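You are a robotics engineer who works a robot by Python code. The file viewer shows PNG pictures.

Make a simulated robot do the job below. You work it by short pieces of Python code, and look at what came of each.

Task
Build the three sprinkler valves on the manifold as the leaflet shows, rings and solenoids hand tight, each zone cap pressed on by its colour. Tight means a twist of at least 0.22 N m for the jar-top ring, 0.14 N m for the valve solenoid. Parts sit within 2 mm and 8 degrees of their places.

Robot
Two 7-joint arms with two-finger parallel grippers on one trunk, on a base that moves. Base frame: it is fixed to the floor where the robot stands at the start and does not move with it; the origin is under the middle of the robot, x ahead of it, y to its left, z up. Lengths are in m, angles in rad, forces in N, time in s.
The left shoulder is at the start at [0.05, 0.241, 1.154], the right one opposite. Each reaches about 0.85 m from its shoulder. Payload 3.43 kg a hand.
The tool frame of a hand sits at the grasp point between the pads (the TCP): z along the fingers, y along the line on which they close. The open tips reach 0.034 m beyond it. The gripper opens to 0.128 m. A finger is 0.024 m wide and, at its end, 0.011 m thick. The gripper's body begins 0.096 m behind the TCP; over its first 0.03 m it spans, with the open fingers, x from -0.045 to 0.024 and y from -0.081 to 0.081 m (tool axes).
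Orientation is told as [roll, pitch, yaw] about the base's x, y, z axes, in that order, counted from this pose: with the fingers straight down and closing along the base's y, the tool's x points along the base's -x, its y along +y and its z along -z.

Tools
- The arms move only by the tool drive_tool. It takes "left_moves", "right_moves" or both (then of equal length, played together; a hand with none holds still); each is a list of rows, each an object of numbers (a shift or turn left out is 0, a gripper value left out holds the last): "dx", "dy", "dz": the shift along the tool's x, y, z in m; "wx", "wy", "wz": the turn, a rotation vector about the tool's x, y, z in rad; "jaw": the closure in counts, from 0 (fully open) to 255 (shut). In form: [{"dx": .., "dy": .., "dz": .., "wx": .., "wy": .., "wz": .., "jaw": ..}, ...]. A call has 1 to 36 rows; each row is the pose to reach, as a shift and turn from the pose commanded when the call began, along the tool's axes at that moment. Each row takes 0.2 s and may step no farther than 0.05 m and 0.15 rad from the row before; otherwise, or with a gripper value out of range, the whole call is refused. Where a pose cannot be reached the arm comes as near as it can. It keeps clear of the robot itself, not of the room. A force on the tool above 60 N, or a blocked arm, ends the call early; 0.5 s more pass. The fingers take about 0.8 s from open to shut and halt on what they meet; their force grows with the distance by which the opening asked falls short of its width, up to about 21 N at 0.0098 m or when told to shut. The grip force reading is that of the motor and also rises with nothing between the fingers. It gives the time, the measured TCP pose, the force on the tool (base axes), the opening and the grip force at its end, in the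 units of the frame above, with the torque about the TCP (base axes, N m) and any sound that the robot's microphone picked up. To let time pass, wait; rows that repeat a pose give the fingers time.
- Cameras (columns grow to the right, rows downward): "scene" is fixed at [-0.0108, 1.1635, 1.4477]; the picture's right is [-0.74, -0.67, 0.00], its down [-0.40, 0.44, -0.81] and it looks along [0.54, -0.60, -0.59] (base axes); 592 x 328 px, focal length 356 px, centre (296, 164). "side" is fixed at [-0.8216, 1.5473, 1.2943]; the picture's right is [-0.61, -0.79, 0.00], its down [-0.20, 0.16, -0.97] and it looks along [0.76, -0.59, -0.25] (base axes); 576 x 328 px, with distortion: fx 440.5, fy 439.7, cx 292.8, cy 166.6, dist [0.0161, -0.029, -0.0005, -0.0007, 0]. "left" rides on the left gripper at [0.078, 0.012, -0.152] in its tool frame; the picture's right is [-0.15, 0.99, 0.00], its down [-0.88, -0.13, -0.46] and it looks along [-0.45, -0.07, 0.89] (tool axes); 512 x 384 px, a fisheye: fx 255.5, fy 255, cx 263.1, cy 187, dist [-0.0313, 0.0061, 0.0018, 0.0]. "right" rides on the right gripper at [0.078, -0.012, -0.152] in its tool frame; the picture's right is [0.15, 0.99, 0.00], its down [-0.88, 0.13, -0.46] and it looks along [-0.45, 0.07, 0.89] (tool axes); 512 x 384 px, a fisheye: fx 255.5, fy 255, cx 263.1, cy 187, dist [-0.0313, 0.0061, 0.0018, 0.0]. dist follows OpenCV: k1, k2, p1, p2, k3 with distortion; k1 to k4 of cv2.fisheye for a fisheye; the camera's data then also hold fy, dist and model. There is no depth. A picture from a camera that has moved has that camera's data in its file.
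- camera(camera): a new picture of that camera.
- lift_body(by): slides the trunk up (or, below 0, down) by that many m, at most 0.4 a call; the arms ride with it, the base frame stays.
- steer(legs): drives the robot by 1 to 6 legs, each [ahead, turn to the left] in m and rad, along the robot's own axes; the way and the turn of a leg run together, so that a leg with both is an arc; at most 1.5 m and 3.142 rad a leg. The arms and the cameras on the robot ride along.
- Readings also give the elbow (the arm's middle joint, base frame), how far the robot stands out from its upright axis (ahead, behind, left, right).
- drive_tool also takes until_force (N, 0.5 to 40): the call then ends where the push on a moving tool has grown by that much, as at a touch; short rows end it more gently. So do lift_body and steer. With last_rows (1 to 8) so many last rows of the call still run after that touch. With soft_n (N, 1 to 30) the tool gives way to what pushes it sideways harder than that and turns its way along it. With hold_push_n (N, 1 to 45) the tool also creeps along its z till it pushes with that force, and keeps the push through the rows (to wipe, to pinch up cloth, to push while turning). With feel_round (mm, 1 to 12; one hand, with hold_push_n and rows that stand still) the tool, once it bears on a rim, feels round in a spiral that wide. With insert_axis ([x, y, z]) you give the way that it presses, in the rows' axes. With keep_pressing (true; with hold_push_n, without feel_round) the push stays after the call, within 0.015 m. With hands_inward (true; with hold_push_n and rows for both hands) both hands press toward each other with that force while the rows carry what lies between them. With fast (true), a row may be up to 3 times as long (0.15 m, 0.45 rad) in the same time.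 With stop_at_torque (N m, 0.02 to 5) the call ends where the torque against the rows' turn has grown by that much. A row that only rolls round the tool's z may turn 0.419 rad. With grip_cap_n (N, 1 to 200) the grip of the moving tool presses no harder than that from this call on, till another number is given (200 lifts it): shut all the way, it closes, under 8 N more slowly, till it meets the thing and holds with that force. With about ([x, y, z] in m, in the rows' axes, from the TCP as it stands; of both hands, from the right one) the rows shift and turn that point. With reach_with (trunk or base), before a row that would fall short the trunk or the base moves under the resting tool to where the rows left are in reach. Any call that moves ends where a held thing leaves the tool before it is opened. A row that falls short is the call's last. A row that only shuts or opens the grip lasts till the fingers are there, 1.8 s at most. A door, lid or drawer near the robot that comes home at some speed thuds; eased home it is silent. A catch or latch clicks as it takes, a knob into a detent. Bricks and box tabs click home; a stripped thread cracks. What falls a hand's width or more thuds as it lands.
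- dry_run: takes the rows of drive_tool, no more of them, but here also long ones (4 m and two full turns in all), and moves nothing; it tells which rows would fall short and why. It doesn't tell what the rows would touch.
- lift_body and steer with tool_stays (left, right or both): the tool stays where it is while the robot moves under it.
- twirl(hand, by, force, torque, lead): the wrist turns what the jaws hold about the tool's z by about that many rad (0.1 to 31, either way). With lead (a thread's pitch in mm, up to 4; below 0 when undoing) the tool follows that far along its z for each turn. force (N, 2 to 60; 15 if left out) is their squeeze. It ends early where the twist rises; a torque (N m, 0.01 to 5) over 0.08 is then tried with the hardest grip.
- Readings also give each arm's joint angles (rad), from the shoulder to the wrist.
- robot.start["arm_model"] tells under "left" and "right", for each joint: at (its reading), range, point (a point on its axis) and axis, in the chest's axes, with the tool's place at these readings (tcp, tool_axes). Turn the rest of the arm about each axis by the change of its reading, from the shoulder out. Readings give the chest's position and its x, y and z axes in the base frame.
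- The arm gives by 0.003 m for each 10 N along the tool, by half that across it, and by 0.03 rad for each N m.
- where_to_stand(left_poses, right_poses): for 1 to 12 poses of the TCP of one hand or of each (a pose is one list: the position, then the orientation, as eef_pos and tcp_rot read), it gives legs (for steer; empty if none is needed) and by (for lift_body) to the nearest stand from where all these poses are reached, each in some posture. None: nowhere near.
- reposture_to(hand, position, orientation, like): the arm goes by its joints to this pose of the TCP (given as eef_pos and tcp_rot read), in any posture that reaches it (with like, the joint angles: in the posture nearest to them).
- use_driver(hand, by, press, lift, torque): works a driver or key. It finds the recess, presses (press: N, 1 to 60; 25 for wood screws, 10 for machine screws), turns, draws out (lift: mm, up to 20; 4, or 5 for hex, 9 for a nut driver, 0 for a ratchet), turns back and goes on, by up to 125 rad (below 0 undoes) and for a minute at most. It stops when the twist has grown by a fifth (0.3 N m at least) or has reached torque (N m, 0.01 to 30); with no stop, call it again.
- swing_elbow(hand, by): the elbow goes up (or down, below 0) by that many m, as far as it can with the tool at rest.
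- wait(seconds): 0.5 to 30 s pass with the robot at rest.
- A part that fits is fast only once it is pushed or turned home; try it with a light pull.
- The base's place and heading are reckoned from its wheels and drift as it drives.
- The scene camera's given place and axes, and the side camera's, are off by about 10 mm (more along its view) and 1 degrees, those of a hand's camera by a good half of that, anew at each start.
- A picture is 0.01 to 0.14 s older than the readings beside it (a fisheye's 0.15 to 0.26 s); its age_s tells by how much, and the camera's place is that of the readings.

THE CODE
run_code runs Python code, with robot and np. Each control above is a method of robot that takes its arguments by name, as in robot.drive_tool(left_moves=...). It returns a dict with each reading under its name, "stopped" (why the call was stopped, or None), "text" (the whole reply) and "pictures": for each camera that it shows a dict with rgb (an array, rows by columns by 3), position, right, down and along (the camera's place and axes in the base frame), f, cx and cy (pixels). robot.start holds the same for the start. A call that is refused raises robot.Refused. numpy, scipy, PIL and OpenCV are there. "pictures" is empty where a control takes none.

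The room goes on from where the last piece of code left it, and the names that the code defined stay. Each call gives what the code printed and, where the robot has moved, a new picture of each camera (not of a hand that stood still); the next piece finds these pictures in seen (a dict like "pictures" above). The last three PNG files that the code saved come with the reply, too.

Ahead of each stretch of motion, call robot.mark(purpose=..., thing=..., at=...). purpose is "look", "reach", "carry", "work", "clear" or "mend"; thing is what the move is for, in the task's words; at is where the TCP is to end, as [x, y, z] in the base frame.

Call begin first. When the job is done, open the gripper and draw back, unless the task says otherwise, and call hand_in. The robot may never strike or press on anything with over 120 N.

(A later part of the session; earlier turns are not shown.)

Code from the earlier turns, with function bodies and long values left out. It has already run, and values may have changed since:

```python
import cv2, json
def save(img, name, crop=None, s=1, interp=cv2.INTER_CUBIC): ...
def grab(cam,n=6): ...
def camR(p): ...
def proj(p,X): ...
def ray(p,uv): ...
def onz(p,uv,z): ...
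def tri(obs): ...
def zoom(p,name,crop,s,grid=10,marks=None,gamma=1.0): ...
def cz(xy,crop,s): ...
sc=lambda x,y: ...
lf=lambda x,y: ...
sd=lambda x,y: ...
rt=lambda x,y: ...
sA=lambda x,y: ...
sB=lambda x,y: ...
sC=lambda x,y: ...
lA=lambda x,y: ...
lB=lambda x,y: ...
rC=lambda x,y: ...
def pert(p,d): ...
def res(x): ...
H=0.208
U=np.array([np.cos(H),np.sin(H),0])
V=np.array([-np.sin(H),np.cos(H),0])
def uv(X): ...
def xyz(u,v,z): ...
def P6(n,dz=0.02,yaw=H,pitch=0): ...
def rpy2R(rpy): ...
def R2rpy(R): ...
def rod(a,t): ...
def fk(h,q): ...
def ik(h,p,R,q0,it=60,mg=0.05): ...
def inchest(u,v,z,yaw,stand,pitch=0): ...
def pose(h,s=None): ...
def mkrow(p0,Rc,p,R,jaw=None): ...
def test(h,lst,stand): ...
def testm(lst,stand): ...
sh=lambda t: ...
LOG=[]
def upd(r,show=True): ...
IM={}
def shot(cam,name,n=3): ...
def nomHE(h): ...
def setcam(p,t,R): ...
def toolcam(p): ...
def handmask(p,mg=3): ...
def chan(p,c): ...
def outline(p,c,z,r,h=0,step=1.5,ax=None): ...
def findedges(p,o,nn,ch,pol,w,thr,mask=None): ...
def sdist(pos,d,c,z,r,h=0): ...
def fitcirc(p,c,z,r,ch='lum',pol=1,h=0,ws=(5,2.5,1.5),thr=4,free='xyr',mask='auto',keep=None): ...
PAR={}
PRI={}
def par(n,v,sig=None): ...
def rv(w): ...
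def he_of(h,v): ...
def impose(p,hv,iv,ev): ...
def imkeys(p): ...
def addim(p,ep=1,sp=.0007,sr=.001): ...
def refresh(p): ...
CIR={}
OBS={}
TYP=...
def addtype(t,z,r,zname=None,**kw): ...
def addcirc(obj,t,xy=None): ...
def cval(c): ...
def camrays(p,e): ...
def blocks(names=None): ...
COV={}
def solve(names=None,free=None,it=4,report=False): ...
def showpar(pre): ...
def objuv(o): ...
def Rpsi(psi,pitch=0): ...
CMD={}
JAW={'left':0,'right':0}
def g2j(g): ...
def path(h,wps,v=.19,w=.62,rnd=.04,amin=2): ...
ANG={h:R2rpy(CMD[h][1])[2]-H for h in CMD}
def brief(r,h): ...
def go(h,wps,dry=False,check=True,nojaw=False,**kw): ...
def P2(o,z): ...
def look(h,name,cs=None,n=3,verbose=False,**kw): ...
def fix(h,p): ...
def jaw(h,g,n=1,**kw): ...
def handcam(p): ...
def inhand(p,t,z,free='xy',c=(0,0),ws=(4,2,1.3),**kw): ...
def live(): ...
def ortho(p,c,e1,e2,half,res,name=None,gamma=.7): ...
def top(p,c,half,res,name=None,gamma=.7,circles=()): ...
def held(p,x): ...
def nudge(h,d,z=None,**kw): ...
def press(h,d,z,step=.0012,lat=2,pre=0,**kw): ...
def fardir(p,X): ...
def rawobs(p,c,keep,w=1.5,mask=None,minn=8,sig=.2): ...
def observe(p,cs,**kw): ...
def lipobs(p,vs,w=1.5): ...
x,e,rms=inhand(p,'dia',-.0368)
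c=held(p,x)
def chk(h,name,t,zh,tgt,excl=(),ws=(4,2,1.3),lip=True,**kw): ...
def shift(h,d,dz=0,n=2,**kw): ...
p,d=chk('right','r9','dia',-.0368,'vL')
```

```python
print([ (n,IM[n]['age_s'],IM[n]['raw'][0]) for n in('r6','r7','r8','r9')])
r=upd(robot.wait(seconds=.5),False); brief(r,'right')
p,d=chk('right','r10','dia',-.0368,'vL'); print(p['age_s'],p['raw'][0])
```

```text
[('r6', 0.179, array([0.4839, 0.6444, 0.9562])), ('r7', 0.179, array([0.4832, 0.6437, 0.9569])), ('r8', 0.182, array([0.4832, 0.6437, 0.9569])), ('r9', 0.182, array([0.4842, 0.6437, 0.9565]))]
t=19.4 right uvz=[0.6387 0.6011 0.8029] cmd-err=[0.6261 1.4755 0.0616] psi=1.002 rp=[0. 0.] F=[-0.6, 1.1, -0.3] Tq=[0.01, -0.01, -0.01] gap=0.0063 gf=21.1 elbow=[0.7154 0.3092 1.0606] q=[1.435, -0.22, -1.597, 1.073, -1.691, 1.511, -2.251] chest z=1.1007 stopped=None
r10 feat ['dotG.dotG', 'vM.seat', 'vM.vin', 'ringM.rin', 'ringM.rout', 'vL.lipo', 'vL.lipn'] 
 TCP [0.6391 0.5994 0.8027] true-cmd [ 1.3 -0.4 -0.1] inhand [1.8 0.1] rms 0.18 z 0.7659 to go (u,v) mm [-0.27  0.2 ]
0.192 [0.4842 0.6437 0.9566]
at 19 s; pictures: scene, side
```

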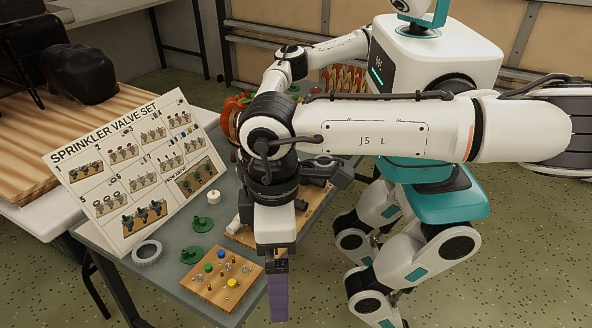

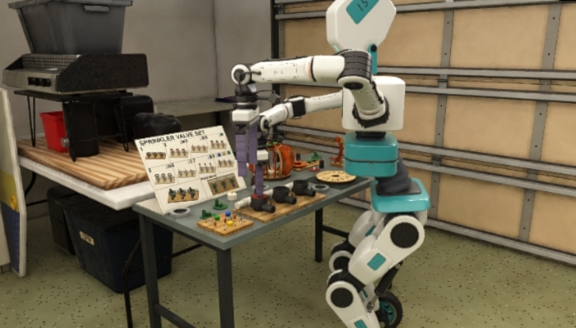

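```python
for n in('r8','r9'):
    for k in [k for k in OBS if k[0]==n]: del OBS[k]
for n in('r2','r4','r5','r6','r7'):
    for i in range(3): PRI[f'im.{n}.{i}']=(0,.0012)
def settle(h,s=.5):
    r=upd(robot.wait(seconds=s),False); return r
press('right',d*.5,.793,lat=1,pre=.0008,until_force=3)
settle('right')
p,d=chk('right','r11','dia',-.0368,'vL')
zoom(p,'a.png',(205,115,310,215),10,gamma=.6)
```

```text
t=21.4 right uvz=[0.638  0.6006 0.8011] cmd-err=[-1.2079  0.9045  8.1   ] psi=1.002 rp=[0. 0.] F=[0.6, -0.9, 0.0] Tq=[-0.01, -0.04, 0.0] gap=0.0063 gf=21.0 elbow=[0.7147 0.3111 1.0608] q=[1.428, -0.223, -1.602, 1.066, -1.695, 1.506, -2.253] chest z=1.1007 stopped=stopped in row 7 (right hand): the force on the tool changed by as much as was asked; the commanded pose now lies on the row's line, as far along as the tool got
    ["right joints allow a turn about the tool's z of: [5.236, -0.698]", "stopped in row 7 (right hand): the force on the tool changed by as much as was asked; the commanded pose now lies on the row's line, as far along as the tool got"]
r11 feat ['dotG.dotG', 'vM.seat', 'vM.vin', 'ringM.rin', 'ringM.rout', 'vL.lipo', 'vL.lipn'] 
 TCP [0.6391 0.5995 0.7988] true-cmd [ 0.1  0.1 -2.3] inhand [2.2 0.2] rms 0.22 z 0.7620 to go (u,v) mm [-0.41 -0.31]
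at 22 s; pictures: scene, right, side, a.png
```

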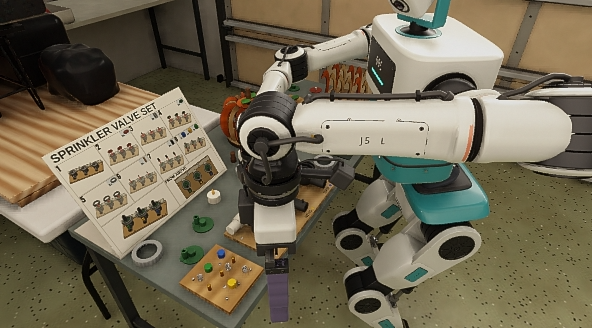

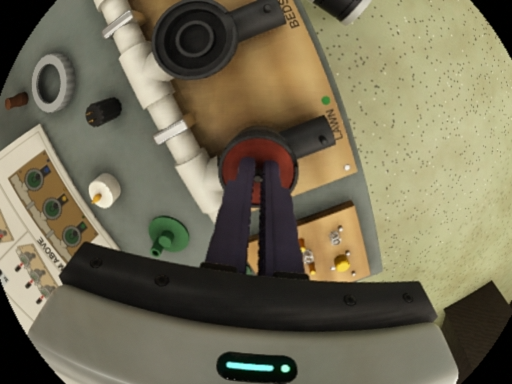

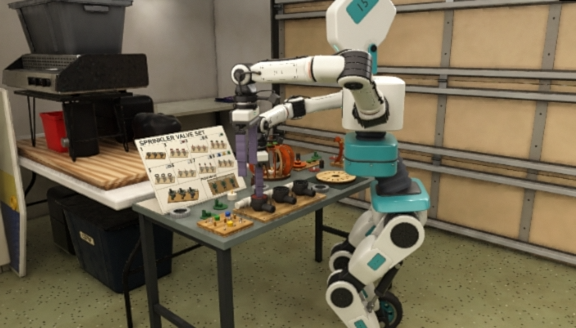

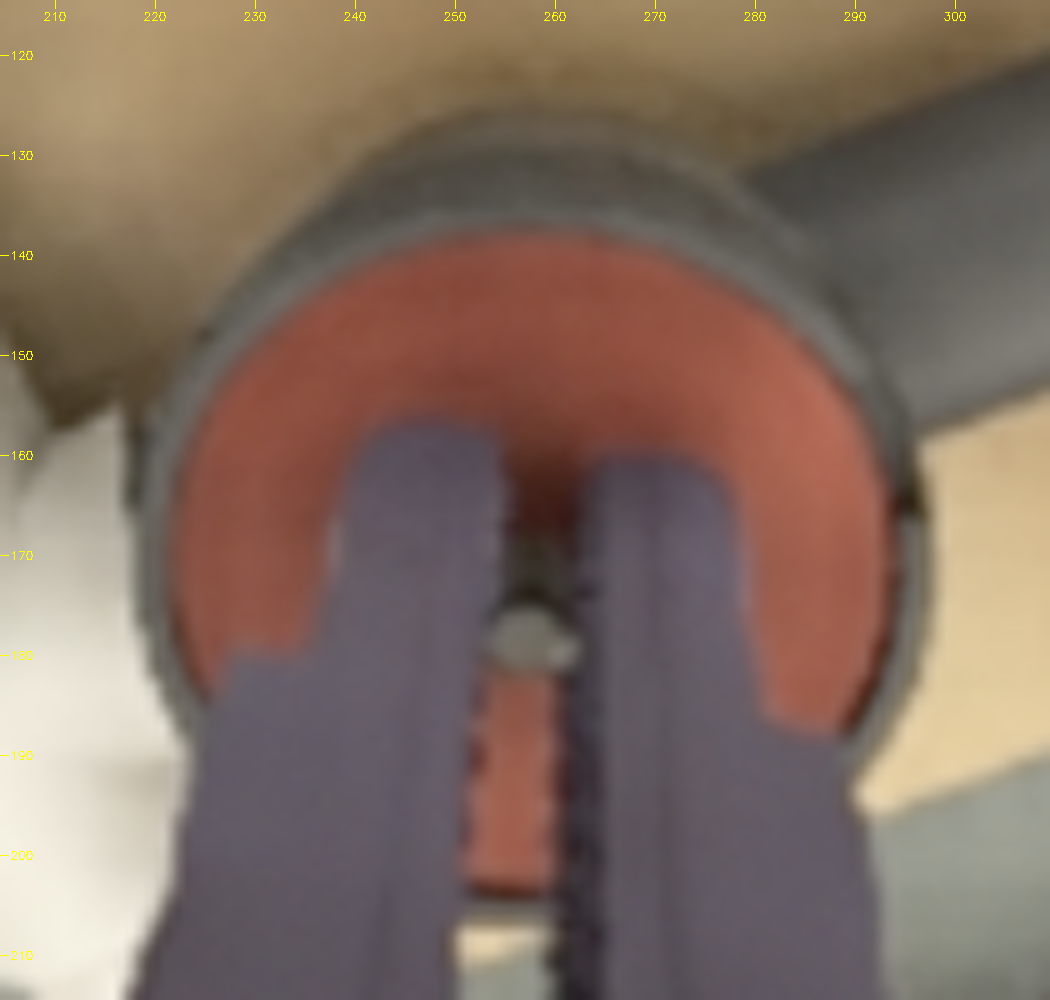

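```python
GONE|={('vL','seat'),('vL','vin')}
solve(it=2); print(objuv('dia2'),COV['dia2.x'],COV['dia2.y'],PAR['dia.z'])
fix('right',IM['r11'])
robot.mark(purpose='clear',thing='diaphragm',at=list(P2('vL',.85)))
jaw('right',.018)
robot.mark(purpose='reach',thing='diaphragm',at=list(P2('dia2',.741)))
c0=CMD['right'][0]
go('right',[(np.r_[c0[:2],.85],1.0,None),(xyz(.76,.2,.86),.4,None),(P2('dia2',.81),.1,None),(P2('dia2',PAR['dia.z']+.0365),.1,None)],rnd=.03)
jaw('right',None)
GONE.add(('dia2','dia'))
p=look('right','r12',cs=live(),verbose=True)
solve(it=3,report=3); print('TCP',uv(p['T']),'cmd',uv(CMD['right'][0]))
zh=PAR['dia.z']-p['T'][2]; print(zh,inhand(p,'dia',zh)[::2],inhand(p,'dia',zh,'xyz')[::2])
zoom(p,'a.png',(0,60,220,300),5,gamma=.8)
```

```text
[0.8461 0.0153] 0.0009003071392245694 0.0008155427285451978 0.7058101876620207
t=22.6 right uvz=[0.6377 0.6003 0.8011] cmd-err=[-1.0608  0.0044  1.8541] psi=1.002 rp=[-0.     0.001] F=[-0.8, -0.3, 0.2] Tq=[-0.01, -0.02, -0.01] gap=0.0179 gf=0.0 elbow=[0.7147 0.3111 1.0608] q=[1.428, -0.222, -1.602, 1.07, -1.695, 1.506, -2.251] chest z=1.1007 stopped=None
    ["right joints allow a turn about the tool's z of: [5.236, -0.698]"]
t=27.3 right uvz=[0.8472 0.0167 0.7428] cmd-err=[0.7973 1.6124 0.4898] psi=0.106 rp=[0.001 0.   ] F=[-1.1, -0.6, -0.9] Tq=[0.0, 0.02, -0.01] gap=0.0179 gf=0.0 elbow=[ 0.6751 -0.1946  1.1048] q=[1.199, 1.702, -1.649, 2.032, -1.735, 1.152, -2.292] chest z=1.0989 stopped=None
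    ["right joints allow a turn about the tool's z of: [5.236, -0.698]"]
t=28.0 right uvz=[0.8472 0.0167 0.7428] cmd-err=[0.7973 1.6124 0.4898] psi=0.100 rp=[0.002 0.002] F=[-0.4, 0.1, -0.8] Tq=[0.0, -0.02, -0.04] gap=0.0064 gf=20.4 elbow=[ 0.6763 -0.1991  1.106 ] q=[1.199, 1.702, -1.649, 2.032, -1.735, 1.15, -2.286] chest z=1.0989 stopped=None
    ["right joints allow a turn about the tool's z of: [5.236, -0.698]"]
   r12 ('ringM', 'rin') no 14 48 rms 0.10 shift [-0.4  2.5] r 25.1
   r12 ('ringM', 'rout') ok 25 69 rms 0.13 shift [-1.   1.9] r 36.9
   r12 ('dia3', 'dia') no 75 74 rms 0.18 shift [-15.3   5.9] r 28.3
[(('fin', 'right'), np.float64(2.32)), (('fin', 'right'), np.float64(2.08)), (('fin', 'right'), np.float64(1.06))]
TCP [0.8475 0.0165 0.7425] cmd [0.8461 0.0153 0.7423]
-0.03654594141193113 (array([-0.0017,  0.    , -0.0365,  0.0289]), 0.10779591958234702) (array([-0.0017,  0.    , -0.0366,  0.0289]), 0.10540157807872252)
at 28 s; pictures: scene, right, side, a.png
```

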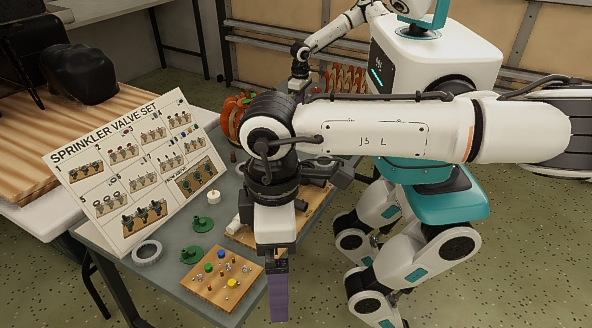

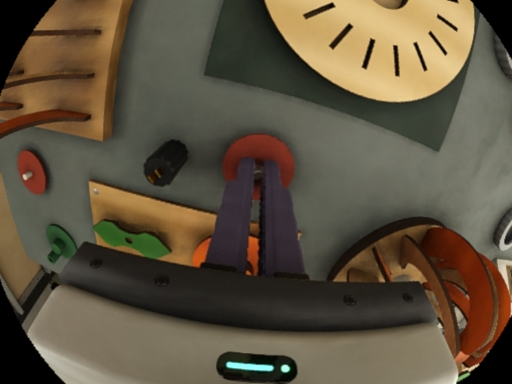

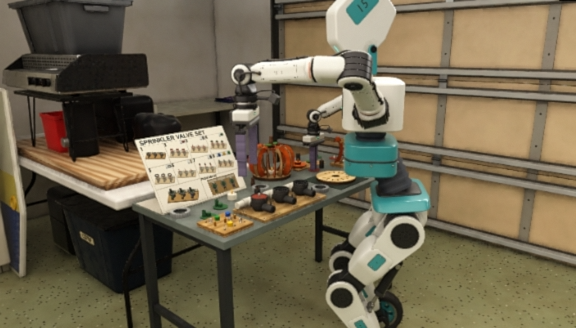

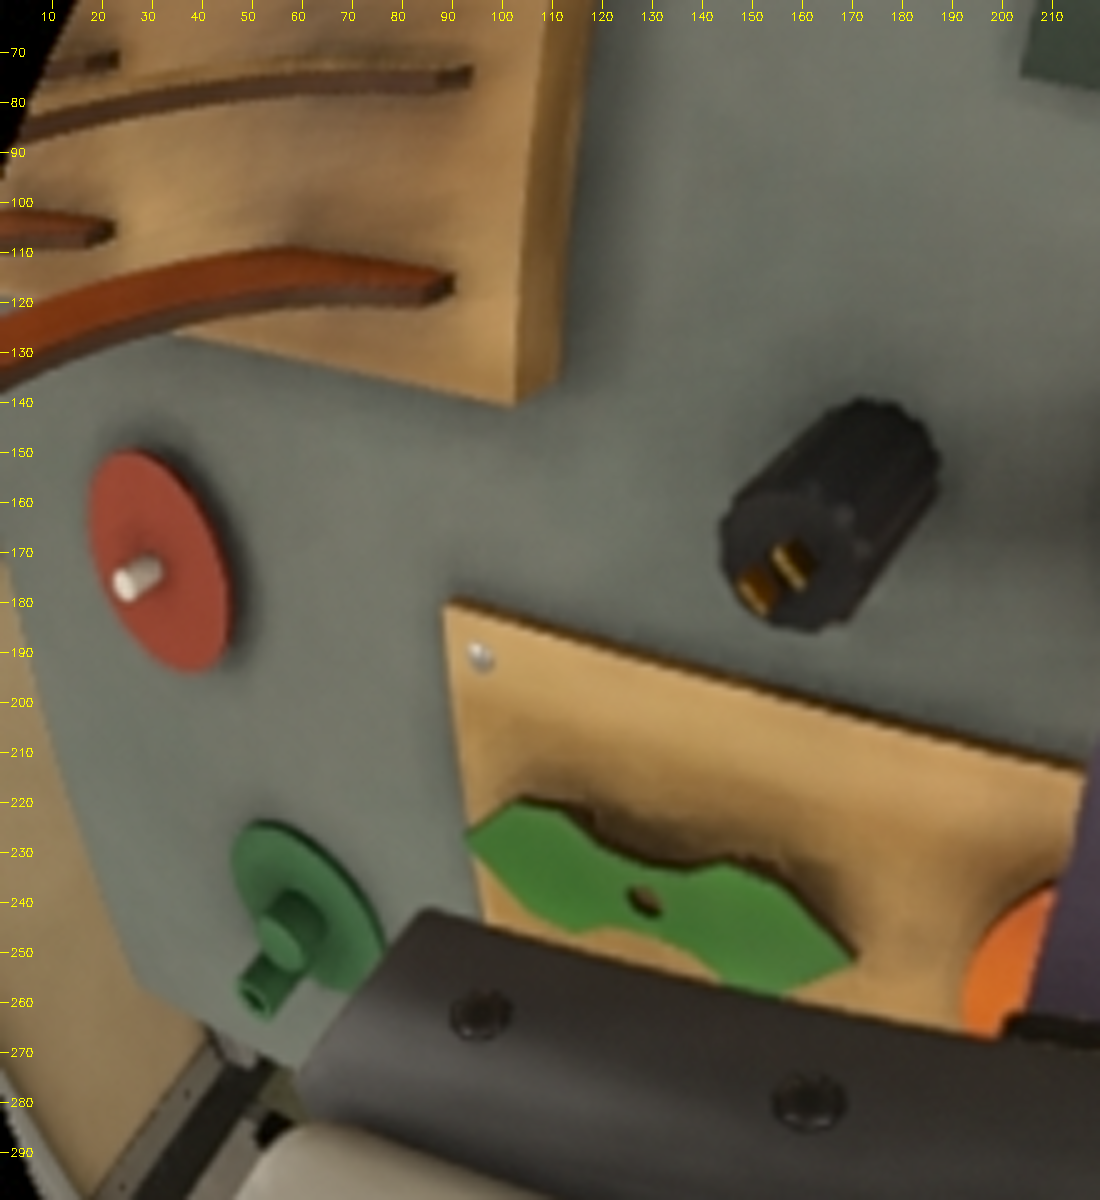

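```python
x,e,rms=fitcirc(p,P2('dia3',0)+[-.0153,.0059,0],PAR['dia.z'],.0289,'red',1,.002,ws=(2,1.3),free='xy'); addcirc('dia3','dia',x[:2]); observe(p,[('dia3','dia')]); print(objuv('dia3'))
def Rz(a): return rv([0,0,a])
def over(tgt,z,psi,xh): return np.r_[(P2(tgt,0)-Rz(psi+H)@np.r_[xh[:2],0])[:2],z]
fix('right',p); xh=np.array([-.0017,0])
robot.mark(purpose='carry',thing='diaphragm',at=list(over('vM',.798,.6,xh)))
c0=CMD['right'][0]
go('right',[(np.r_[c0[:2],.81],.1,None),(xyz(.75,.22,.85),.3,None),(over('vM',.845,.6,xh),.6,None),(over('vM',.809,.6,xh),.6,None)],rnd=.025)
settle('right')
p,d=chk('right','r13','dia',-.0365,'vM')
zoom(p,'a.png',(205,115,310,215),10,gamma=.6,marks=np.vstack([OBS[k]['e'] for k in OBS if k[0]=='r13']))
```

```text
[ 0.9123 -0.2461]
t=32.0 right uvz=[0.6379 0.4816 0.8107] cmd-err=[-1.2846 -3.5681  1.7   ] psi=0.600 rp=[-0.003 -0.001] F=[0.0, -0.8, 0.0] Tq=[-0.01, 0.03, 0.01] gap=0.0064 gf=21.2 elbow=[0.7869 0.221  1.0556] q=[1.426, 0.152, -1.59, 1.712, -1.719, 1.553, -1.585] chest z=1.1003 stopped=None
    ["right joints allow a turn about the tool's z of: [4.712, -1.396]"]
r13 feat ['dotY.dotY', 'dotG.dotG', 'vR.seat', 'vR.vin', 'ringR.rin', 'ringR.rout', 'ringM.rin', 'ringM.rout', 'vM.lipo', 'vM.lipn'] 
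 TCP [0.638  0.4822 0.8096] true-cmd [-1.9 -2.6  0.6] inhand [-2. -0.] rms 0.10 z 0.7731 to go (u,v) mm [1.95 2.7 ]
at 33 s; pictures: scene, right, side, a.png
```

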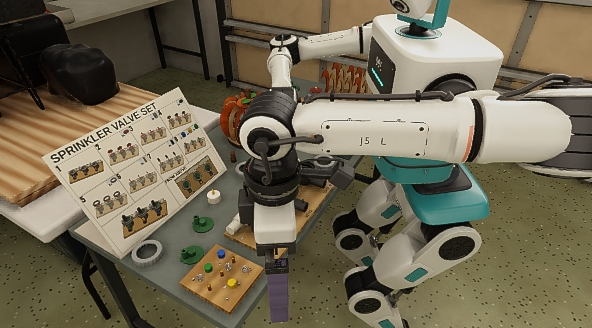

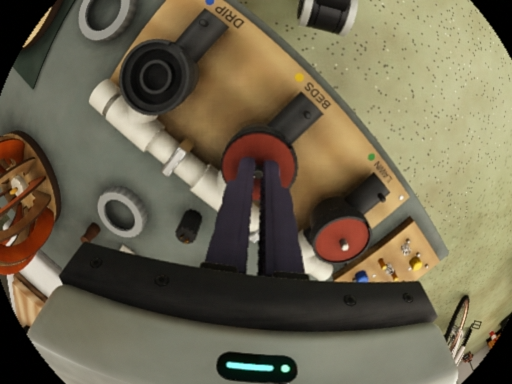

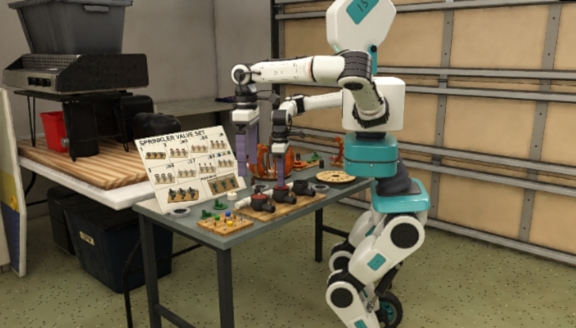

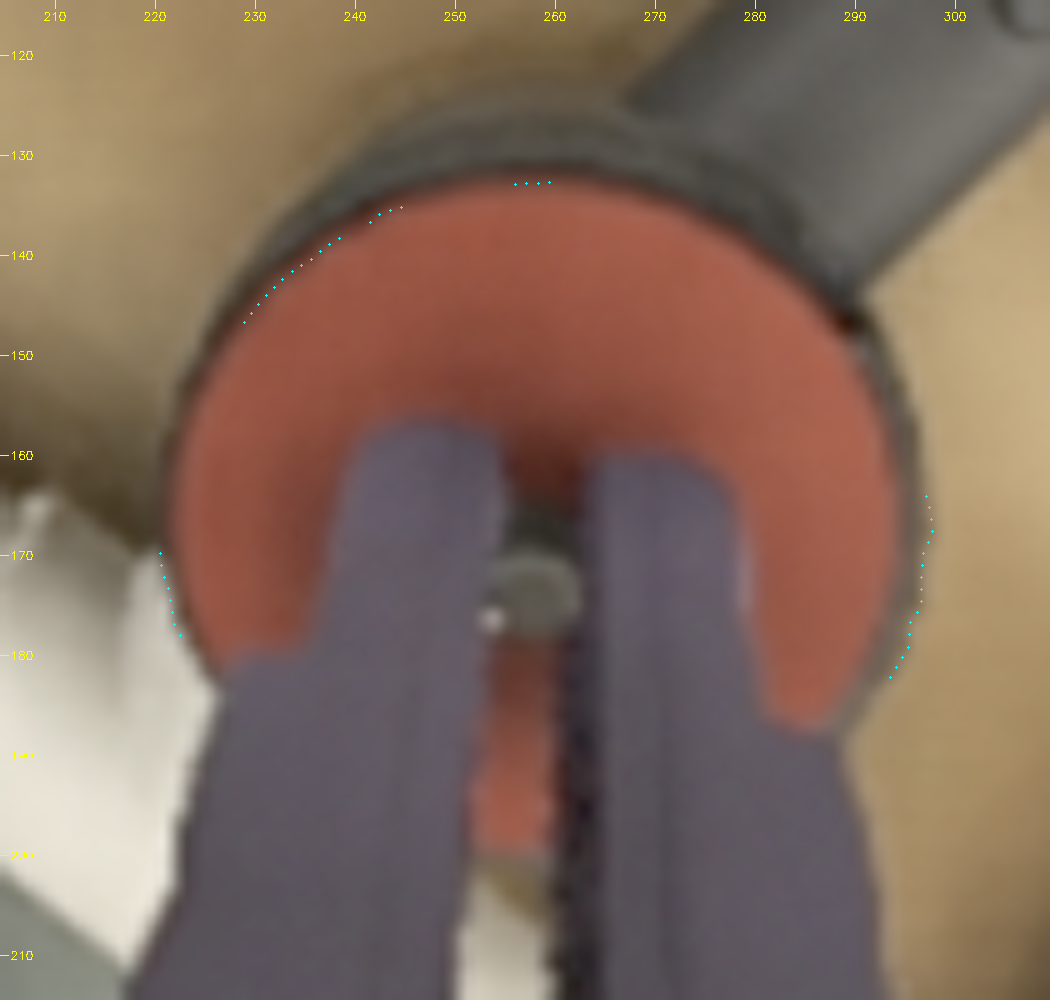

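```python
_hm=handmask
def handmask(p,mg=3):
    m=_hm(p,mg)
    if 'hm' in p and mg!=1.0001: m=m|p['hm']
    return m
def inhand(p,t,z,free='xy',c=(0,0),ws=(4,2,1.3),**kw):
    T=TYP[t]; return fitcirc(handcam(p),c,z,PAR[t+'.r'],T['ch'],T['pol'],T['h'],ws=ws,thr=T['thr'],free=free,mask=_hm(p,1),**kw)
def setheld(p,x,r,h=0,mg=2):
    m=np.zeros((384,512),np.uint8); o,_=outline(handcam(p),x[:2],x[2],r,h); cv2.fillConvexPoly(m,np.round(o).astype(np.int32),1)
    p['hm']=cv2.dilate(m,np.ones((2*mg+1,2*mg+1),np.uint8))
FI=lambda k:k.startswith('im.')
def chk(h,name,t,zh,tgt,excl=(),ws=(4,2,1.3),lip=True,new=True,**kw):
    if new: p=shot(h,name,3); addim(p); p['cmd']=(CMD[h][0].copy(),CMD[h][1].copy())
    p=IM[name]
    x,e,rms=inhand(p,t,zh,ws=ws,**kw); setheld(p,x,x[3],.003,1); cs=[c for c in live() if c[0]!=tgt and c[0] not in excl]
    observe(p,cs,ws=(5,2.5),maxshift=.008); solve(names=[name],free=FI,it=3)
    if lip:
        for i in range(2): lipobs(p,[tgt]); solve(names=[name],free=FI,it=2)
    c=held(p,x); d=P2(tgt,0)-c; p['he']=e
    print(name,'feat',[k[1][0]+'.'+k[1][1] for k in OBS if k[0]==name],'\n TCP',uv(p['T']),'true-cmd',(uv(p['T']-CMD[h][0])*1e3).round(1),'inhand',(x[:2]*1e3).round(1),'rms %.2f'%rms,'z %.4f'%c[2],'to go (u,v) mm',(uv(d)[:2]*1e3).round(2))
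    fix(h,p); return p,d
p,d=chk('right','r13','dia',-.0365,'vM',new=False)
shift('right',d,-.0045,n=3); settle('right')
p,d=chk('right','r14','dia',-.0365,'vM')
zoom(p,'a.png',(205,115,310,215),10,gamma=.6,marks=np.vstack([OBS[k]['e'] for k in OBS if k[0]==p['name']]))
```

```text
r13 feat ['dotY.dotY', 'dotG.dotG', 'vR.seat', 'vR.vin', 'ringR.rin', 'ringR.rout', 'ringM.rin', 'ringM.rout', 'vM.lipo'] 
 TCP [0.6381 0.4825 0.8096] true-cmd [0.1 0.2 0.1] inhand [-2. -0.] rms 0.10 z 0.7731 to go (u,v) mm [1.85 2.49]
t=33.4 right uvz=[0.6381 0.4851 0.8041] cmd-err=[-1.8581 -0.2568 -1.0251] psi=0.600 rp=[-0.001 -0.001] F=[0.4, 0.9, -0.6] Tq=[0.0, -0.04, 0.0] gap=0.0064 gf=20.4 elbow=[0.7837 0.2241 1.0518] q=[1.419, 0.143, -1.597, 1.691, -1.728, 1.543, -1.595] chest z=1.1003 stopped=None
    ["right joints allow a turn about the tool's z of: [4.712, -1.396]"]
r14 feat ['dotY.dotY', 'dotG.dotG', 'vR.seat', 'vR.vin', 'ringR.rin', 'ringR.rout', 'ringM.rin', 'ringM.rout', 'vM.lipo', 'vM.lipn'] 
 TCP [0.6395 0.4862 0.8041] true-cmd [-0.4  1.3 -1.1] inhand [-1.9 -0.1] rms 0.12 z 0.7675 to go (u,v) mm [ 0.3  -1.21]
at 34 s; pictures: scene, right, side, a.png
```

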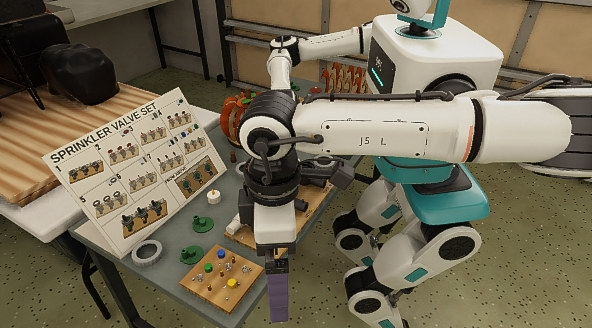

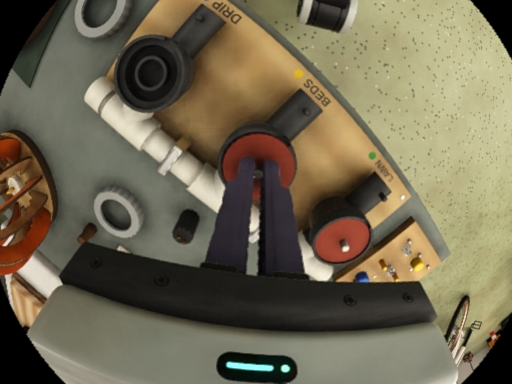

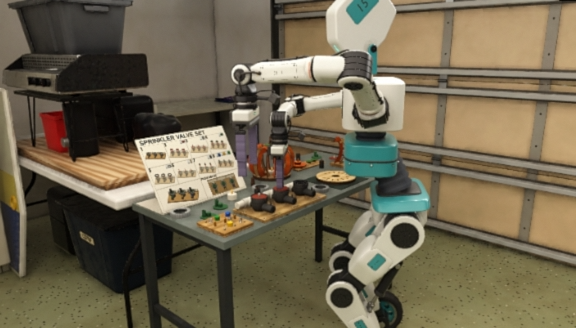

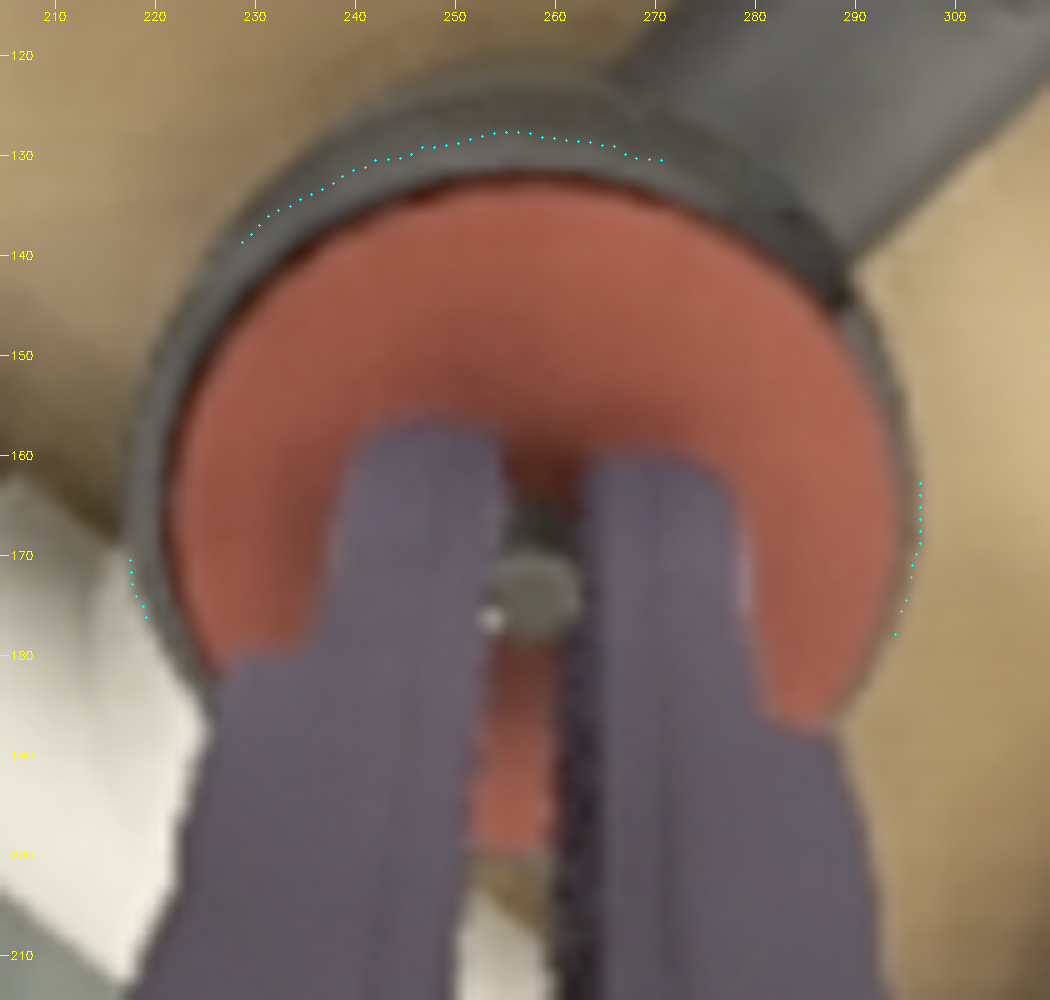

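```python
shift('right',d,-.0012,n=1); settle('right')
p,d=chk('right','r15','dia',-.0365,'vM')
for n in ['r10','r11','r12','r13','r14','r15']: print(n,R2rpy(IM[n]['RT'])[:2].round(4),R2rpy(IM[n]['Rt0'])[:2].round(4))
```

```text
t=34.5 right uvz=[0.6419 0.4864 0.8044] cmd-err=[1.7006 1.8272 1.5479] psi=0.598 rp=[-0.001 -0.001] F=[0.3, 0.6, 0.1] Tq=[0.03, 0.01, -0.01] gap=0.0064 gf=21.2 elbow=[0.7852 0.2232 1.0529] q=[1.417, 0.148, -1.599, 1.695, -1.73, 1.541, -1.595] chest z=1.1003 stopped=None
    ["right joints allow a turn about the tool's z of: [4.712, -1.396]"]
r15 feat ['dotY.dotY', 'dotG.dotG', 'vR.seat', 'vR.vin', 'ringR.rin', 'ringR.rout', 'ringM.rin', 'ringM.rout', 'vM.lipo', 'vM.lipn'] 
 TCP [0.6406 0.4849 0.8028] true-cmd [ 0.8 -0.1 -0. ] inhand [-1.8  0. ] rms 0.17 z 0.7663 to go (u,v) mm [-0.71 -0.05]
r10 [-0.0009  0.0005] [-0.0008  0.0006]
r11 [-0.0003  0.0008] [-0.0004  0.0013]
r12 [0.0015 0.0015] [0.0018 0.0015]
r13 [-0.0016 -0.0018] [-0.0011 -0.0018]
r14 [-0.0019 -0.002 ] [-0.0021 -0.0008]
r15 [-0.0012 -0.002 ] [-0.0009 -0.0019]
at 35 s; pictures: scene, side
```

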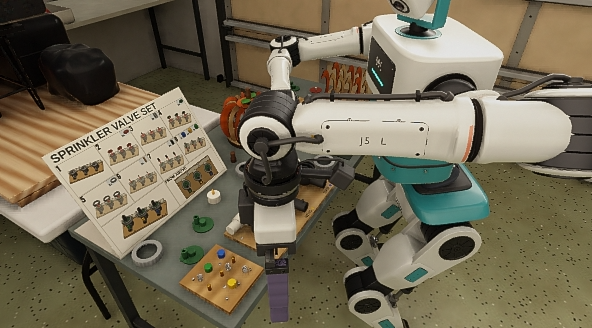

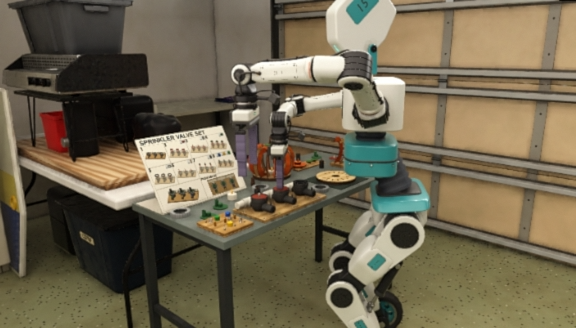

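```python
press('right',d,.794,lat=2,pre=0,until_force=3); settle('right')
p,d=chk('right','r16','dia',-.0365,'vM')
zoom(p,'a.png',(205,115,310,215),10,gamma=.6)
```

```text
t=37.0 right uvz=[0.641  0.4849 0.7984] cmd-err=[1.0905 0.2586 4.4   ] psi=0.598 rp=[-0.001 -0.001] F=[-0.2, -0.1, 0.1] Tq=[0.0, 0.03, -0.01] gap=0.0064 gf=20.7 elbow=[0.7879 0.2241 1.0517] q=[1.412, 0.147, -1.606, 1.693, -1.735, 1.536, -1.595] chest z=1.1002 stopped=stopped in row 8 (right hand): the force on the tool changed by as much as was asked; the commanded pose now lies on the row's line, as far along as the tool got
    ["right joints allow a turn about the tool's z of: [4.712, -1.396]", "stopped in row 8 (right hand): the force on the tool changed by as much as was asked; the commanded pose now lies on the row's line, as far along as the tool got"]
r16 feat ['dotY.dotY', 'dotG.dotG', 'vR.seat', 'vR.vin', 'ringR.rin', 'ringR.rout', 'ringM.rin', 'ringM.rout', 'vM.lipo', 'vM.lipn'] 
 TCP [0.6398 0.4851 0.7993] true-cmd [-0.2  0.2  0.9] inhand [-1.4  0. ] rms 0.32 z 0.7628 to go (u,v) mm [-0.22 -0.5 ]
at 38 s; pictures: scene, right, side, a.png
```

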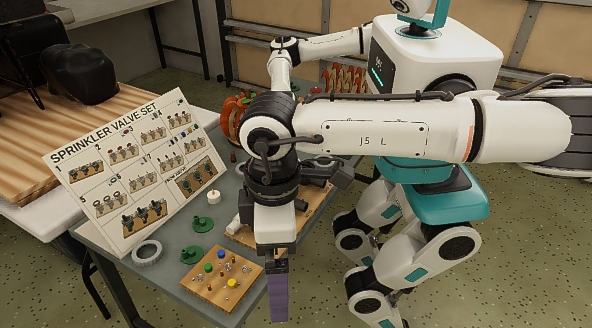

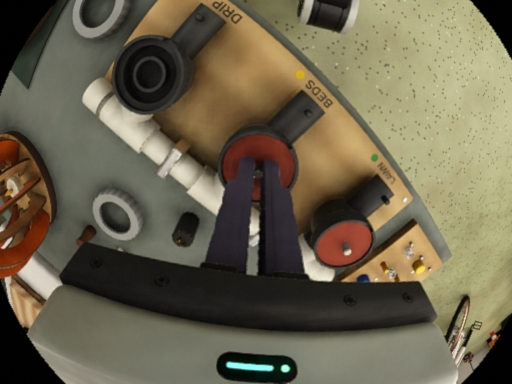

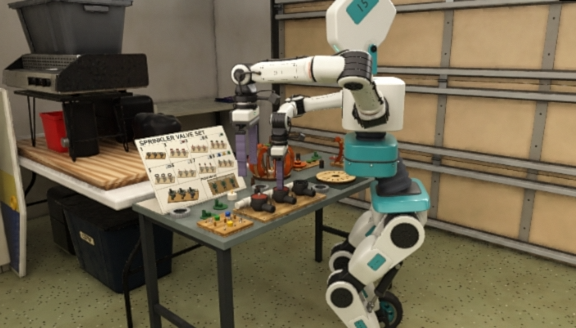

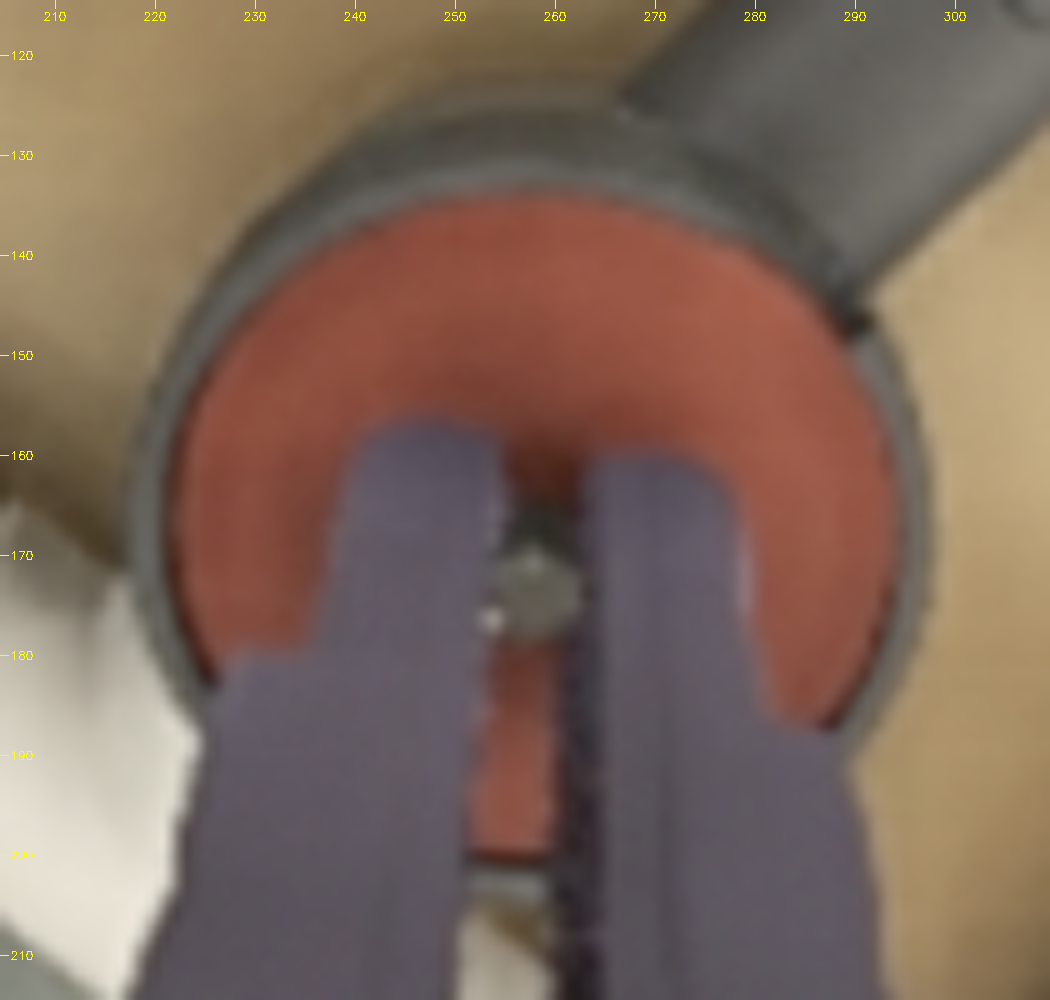

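```python
GONE|={('vM','seat'),('vM','vin')}
robot.mark(purpose='clear',thing='diaphragm',at=list(P2('vM',.85)))
jaw('right',.022)
robot.mark(purpose='reach',thing='diaphragm',at=list(P2('dia3',.742)))
c0=CMD['right'][0]
go('right',[(np.r_[c0[:2],.85],.6,None),(xyz(.895,-.06,.885),-.1,None),(P2('dia3',.875),-.37,None),(P2('dia3',PAR['dia.z']+.0368),-.37,None)],rnd=.03)
jaw('right',None)
p=look('right','r17',cs=[c for c in live() if c[0]!='dia3'],verbose=True)
print('TCP',uv(p['T']),'cmd',uv(CMD['right'][0]))
zh=PAR['dia.z']-p['T'][2]; print(zh,inhand(p,'dia',zh)[::2],inhand(p,'dia',zh,'xyz')[::2])
zoom(p,'a.png',(200,110,460,300),4.5,gamma=.8)
```

```text
t=38.5 right uvz=[0.641  0.4849 0.7984] cmd-err=[ 1.2984  0.0645 -0.871 ] psi=0.600 rp=[-0.001 -0.001] F=[0.4, 0.4, -0.2] Tq=[-0.01, 0.01, -0.03] gap=0.0224 gf=0.1 elbow=[0.7879 0.2241 1.0517] q=[1.412, 0.147, -1.606, 1.693, -1.735, 1.536, -1.595] chest z=1.1003 stopped=None
    ["right joints allow a turn about the tool's z of: [4.712, -1.396]"]
t=44.4 right uvz=[ 0.9143 -0.247   0.7422] cmd-err=[ 2.1211 -0.5381 -0.5155] psi=-0.365 rp=[ 0.001 -0.002] F=[-1.0, 0.0, 4.2] Tq=[-0.01, 0.03, -0.01] gap=0.0224 gf=0.1 elbow=[ 0.6442 -0.2116  1.1031] q=[1.391, 1.812, -1.888, 1.218, -1.344, 1.127, -2.836] chest z=1.0975 stopped=None
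    ["right joints allow a turn about the tool's z of: [5.76, -0.175]"]
t=45.1 right uvz=[ 0.9142 -0.2472  0.7423] cmd-err=[ 2.0211 -0.7381 -0.4155] psi=-0.365 rp=[ 0.001 -0.002] F=[0.2, -0.6, 4.3] Tq=[-0.03, 0.09, 0.03] gap=0.0064 gf=20.8 elbow=[ 0.6433 -0.2111  1.1007] q=[1.391, 1.813, -1.888, 1.218, -1.344, 1.127, -2.836] chest z=1.0975 stopped=None
    ["right joints allow a turn about the tool's z of: [5.76, -0.175]"]
TCP [ 0.915  -0.2464  0.7417] cmd [ 0.9123 -0.2461  0.7427]
-0.03581127750812141 (array([-0.001 ,  0.0001, -0.0358,  0.0289]), 0.1895704365317335) (array([-0.0008,  0.0001, -0.0363,  0.0289]), 0.1790049177759996)
at 45 s; pictures: scene, right, side, a.png
```

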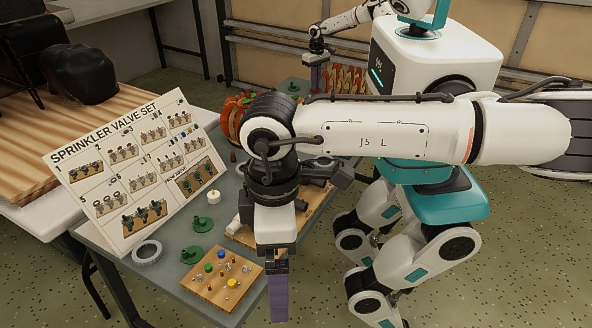

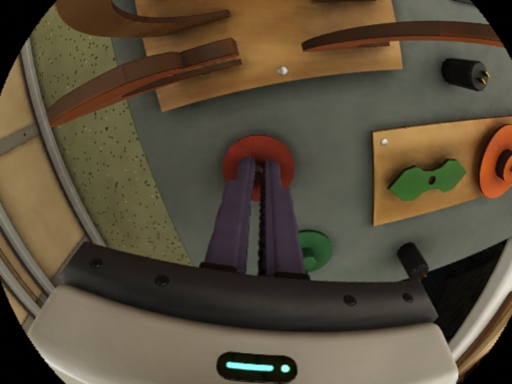

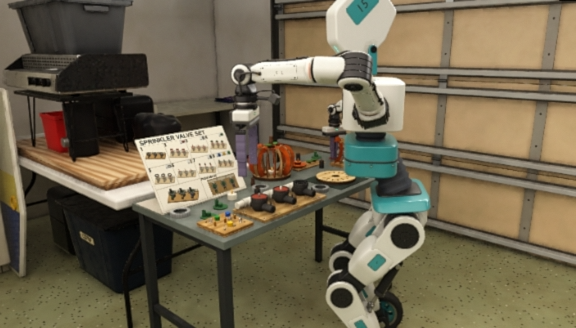

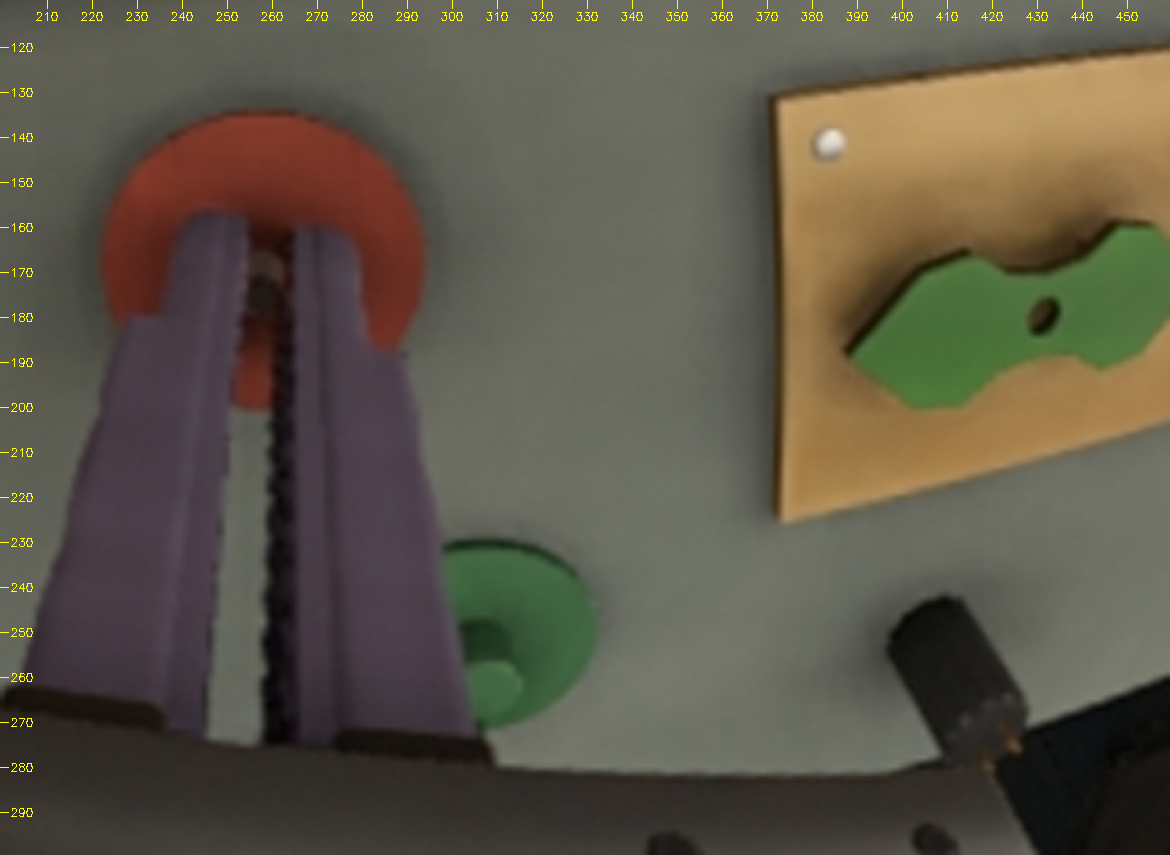

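```python
GONE.add(('dia3','dia'))
def go(h,wps,dry=False,check=True,tail=None,hold=0,**kw):
    pk={k:kw.pop(k) for k in('v','w','rnd','amin') if k in kw}; wps=list(wps)
    if tail: e=wps[-1]; wps[-1]=(np.asarray(e[0])+[0,0,tail[0]],e[1],e[2])
    rows,G=path(h,wps,**pk); g=G[-1].copy(); Rg=rpy2R([g[5],g[4],g[3]+H])
    if tail:
        for i in range(tail[1]): g[2]-=tail[0]/tail[1]; rows.append(mkrow(*CMD[h],g[:3],Rg,g[6]))
    rows+=[dict(rows[-1]) for i in range(hold)]
    if all(w[2] is None for w in wps):
        for r in rows: r.pop('jaw')
    if len(rows)>36: raise Exception('too long %d'%len(rows))
    if dry or check:
        t=robot.dry_run(**{h+'_moves':rows})['text']
        if dry: print(len(rows),t); return G
        if 'every row' not in t: raise Exception(t)
    r=upd(robot.drive_tool(**{h+'_moves':rows},**kw),False)
    CMD[h]=[g[:3].copy(),Rg]; ANG[h]=g[3]; JAW[h]=g[6]; brief(r,h)
    if r['stopped']: CMD[h][0]=pose(h)[0]
    return r
_brief=brief
def brief(r,h):
    t,R=pose(h); e=R2rpy(R)
    print(f"t={r['t']} {h} uvz={uv(t)} err={(uv(t-CMD[h][0])*1e3).round(1)} psi={e[2]-H:.3f} rp={e[:2].round(3)} F={r[h+'_force']} Tq={r[h+'_torque']} gap={r[h+'_finger_gap']} gf={r[h+'_grasp_force']} elbow={uv(r[h+'_elbow']).round(2)} q={np.round(r[h+'_joint angles'],2).tolist()} chest z={r['chest position'][2]}")
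    ex=[l for l in r['text'].split('\n') if not l.startswith(('t:','left_','right_','trunk tr','robot x','stands','chest','right joints','left joints'))]
    if ex or r['stopped']: print('   ',ex or r['stopped'])
xh=np.array([-.0008,0])
robot.mark(purpose='carry',thing='diaphragm',at=list(over('vR',.798,.3,xh)))
c0=CMD['right'][0]
go('right',[(np.r_[c0[:2],.885],-.37,None),(xyz(.895,-.06,.885),-.1,None),(over('vR',.85,.3,xh),.3,None),(over('vR',.8065,.3,xh),.3,None)],rnd=.025,tail=(.006,3))
settle('right')
p,d=chk('right','r18','dia',-.0363,'vR')
zoom(p,'a.png',(205,115,310,215),10,gamma=.6,marks=np.vstack([OBS[k]['e'] for k in OBS if k[0]==p['name']]))
```

```text
t=50.8 right uvz=[0.6391 0.3661 0.8061] err=[ 0.2 -0.2 -0.4] psi=0.305 rp=[ 0.    -0.002] F=[-0.5, -0.7, -0.3] Tq=[-0.01, 0.0, -0.02] gap=0.0064 gf=21.0 elbow=[0.82 0.13 1.05] q=[1.38, 0.48, -1.59, 2.16, -1.77, 1.58, -1.17] chest z=1.097
r18 feat ['dotB.dotB', 'dotY.dotY', 'dotG.dotG', 'ringR.rin', 'ringR.rout', 'vR.lipo', 'vR.lipn'] 
 TCP [0.6393 0.3672 0.8056] true-cmd [ 0.5  0.9 -0.9] inhand [-1.1 -0. ] rms 0.18 z 0.7693 to go (u,v) mm [-0.27 -0.72]
at 51 s; pictures: scene, right, side, a.png
```

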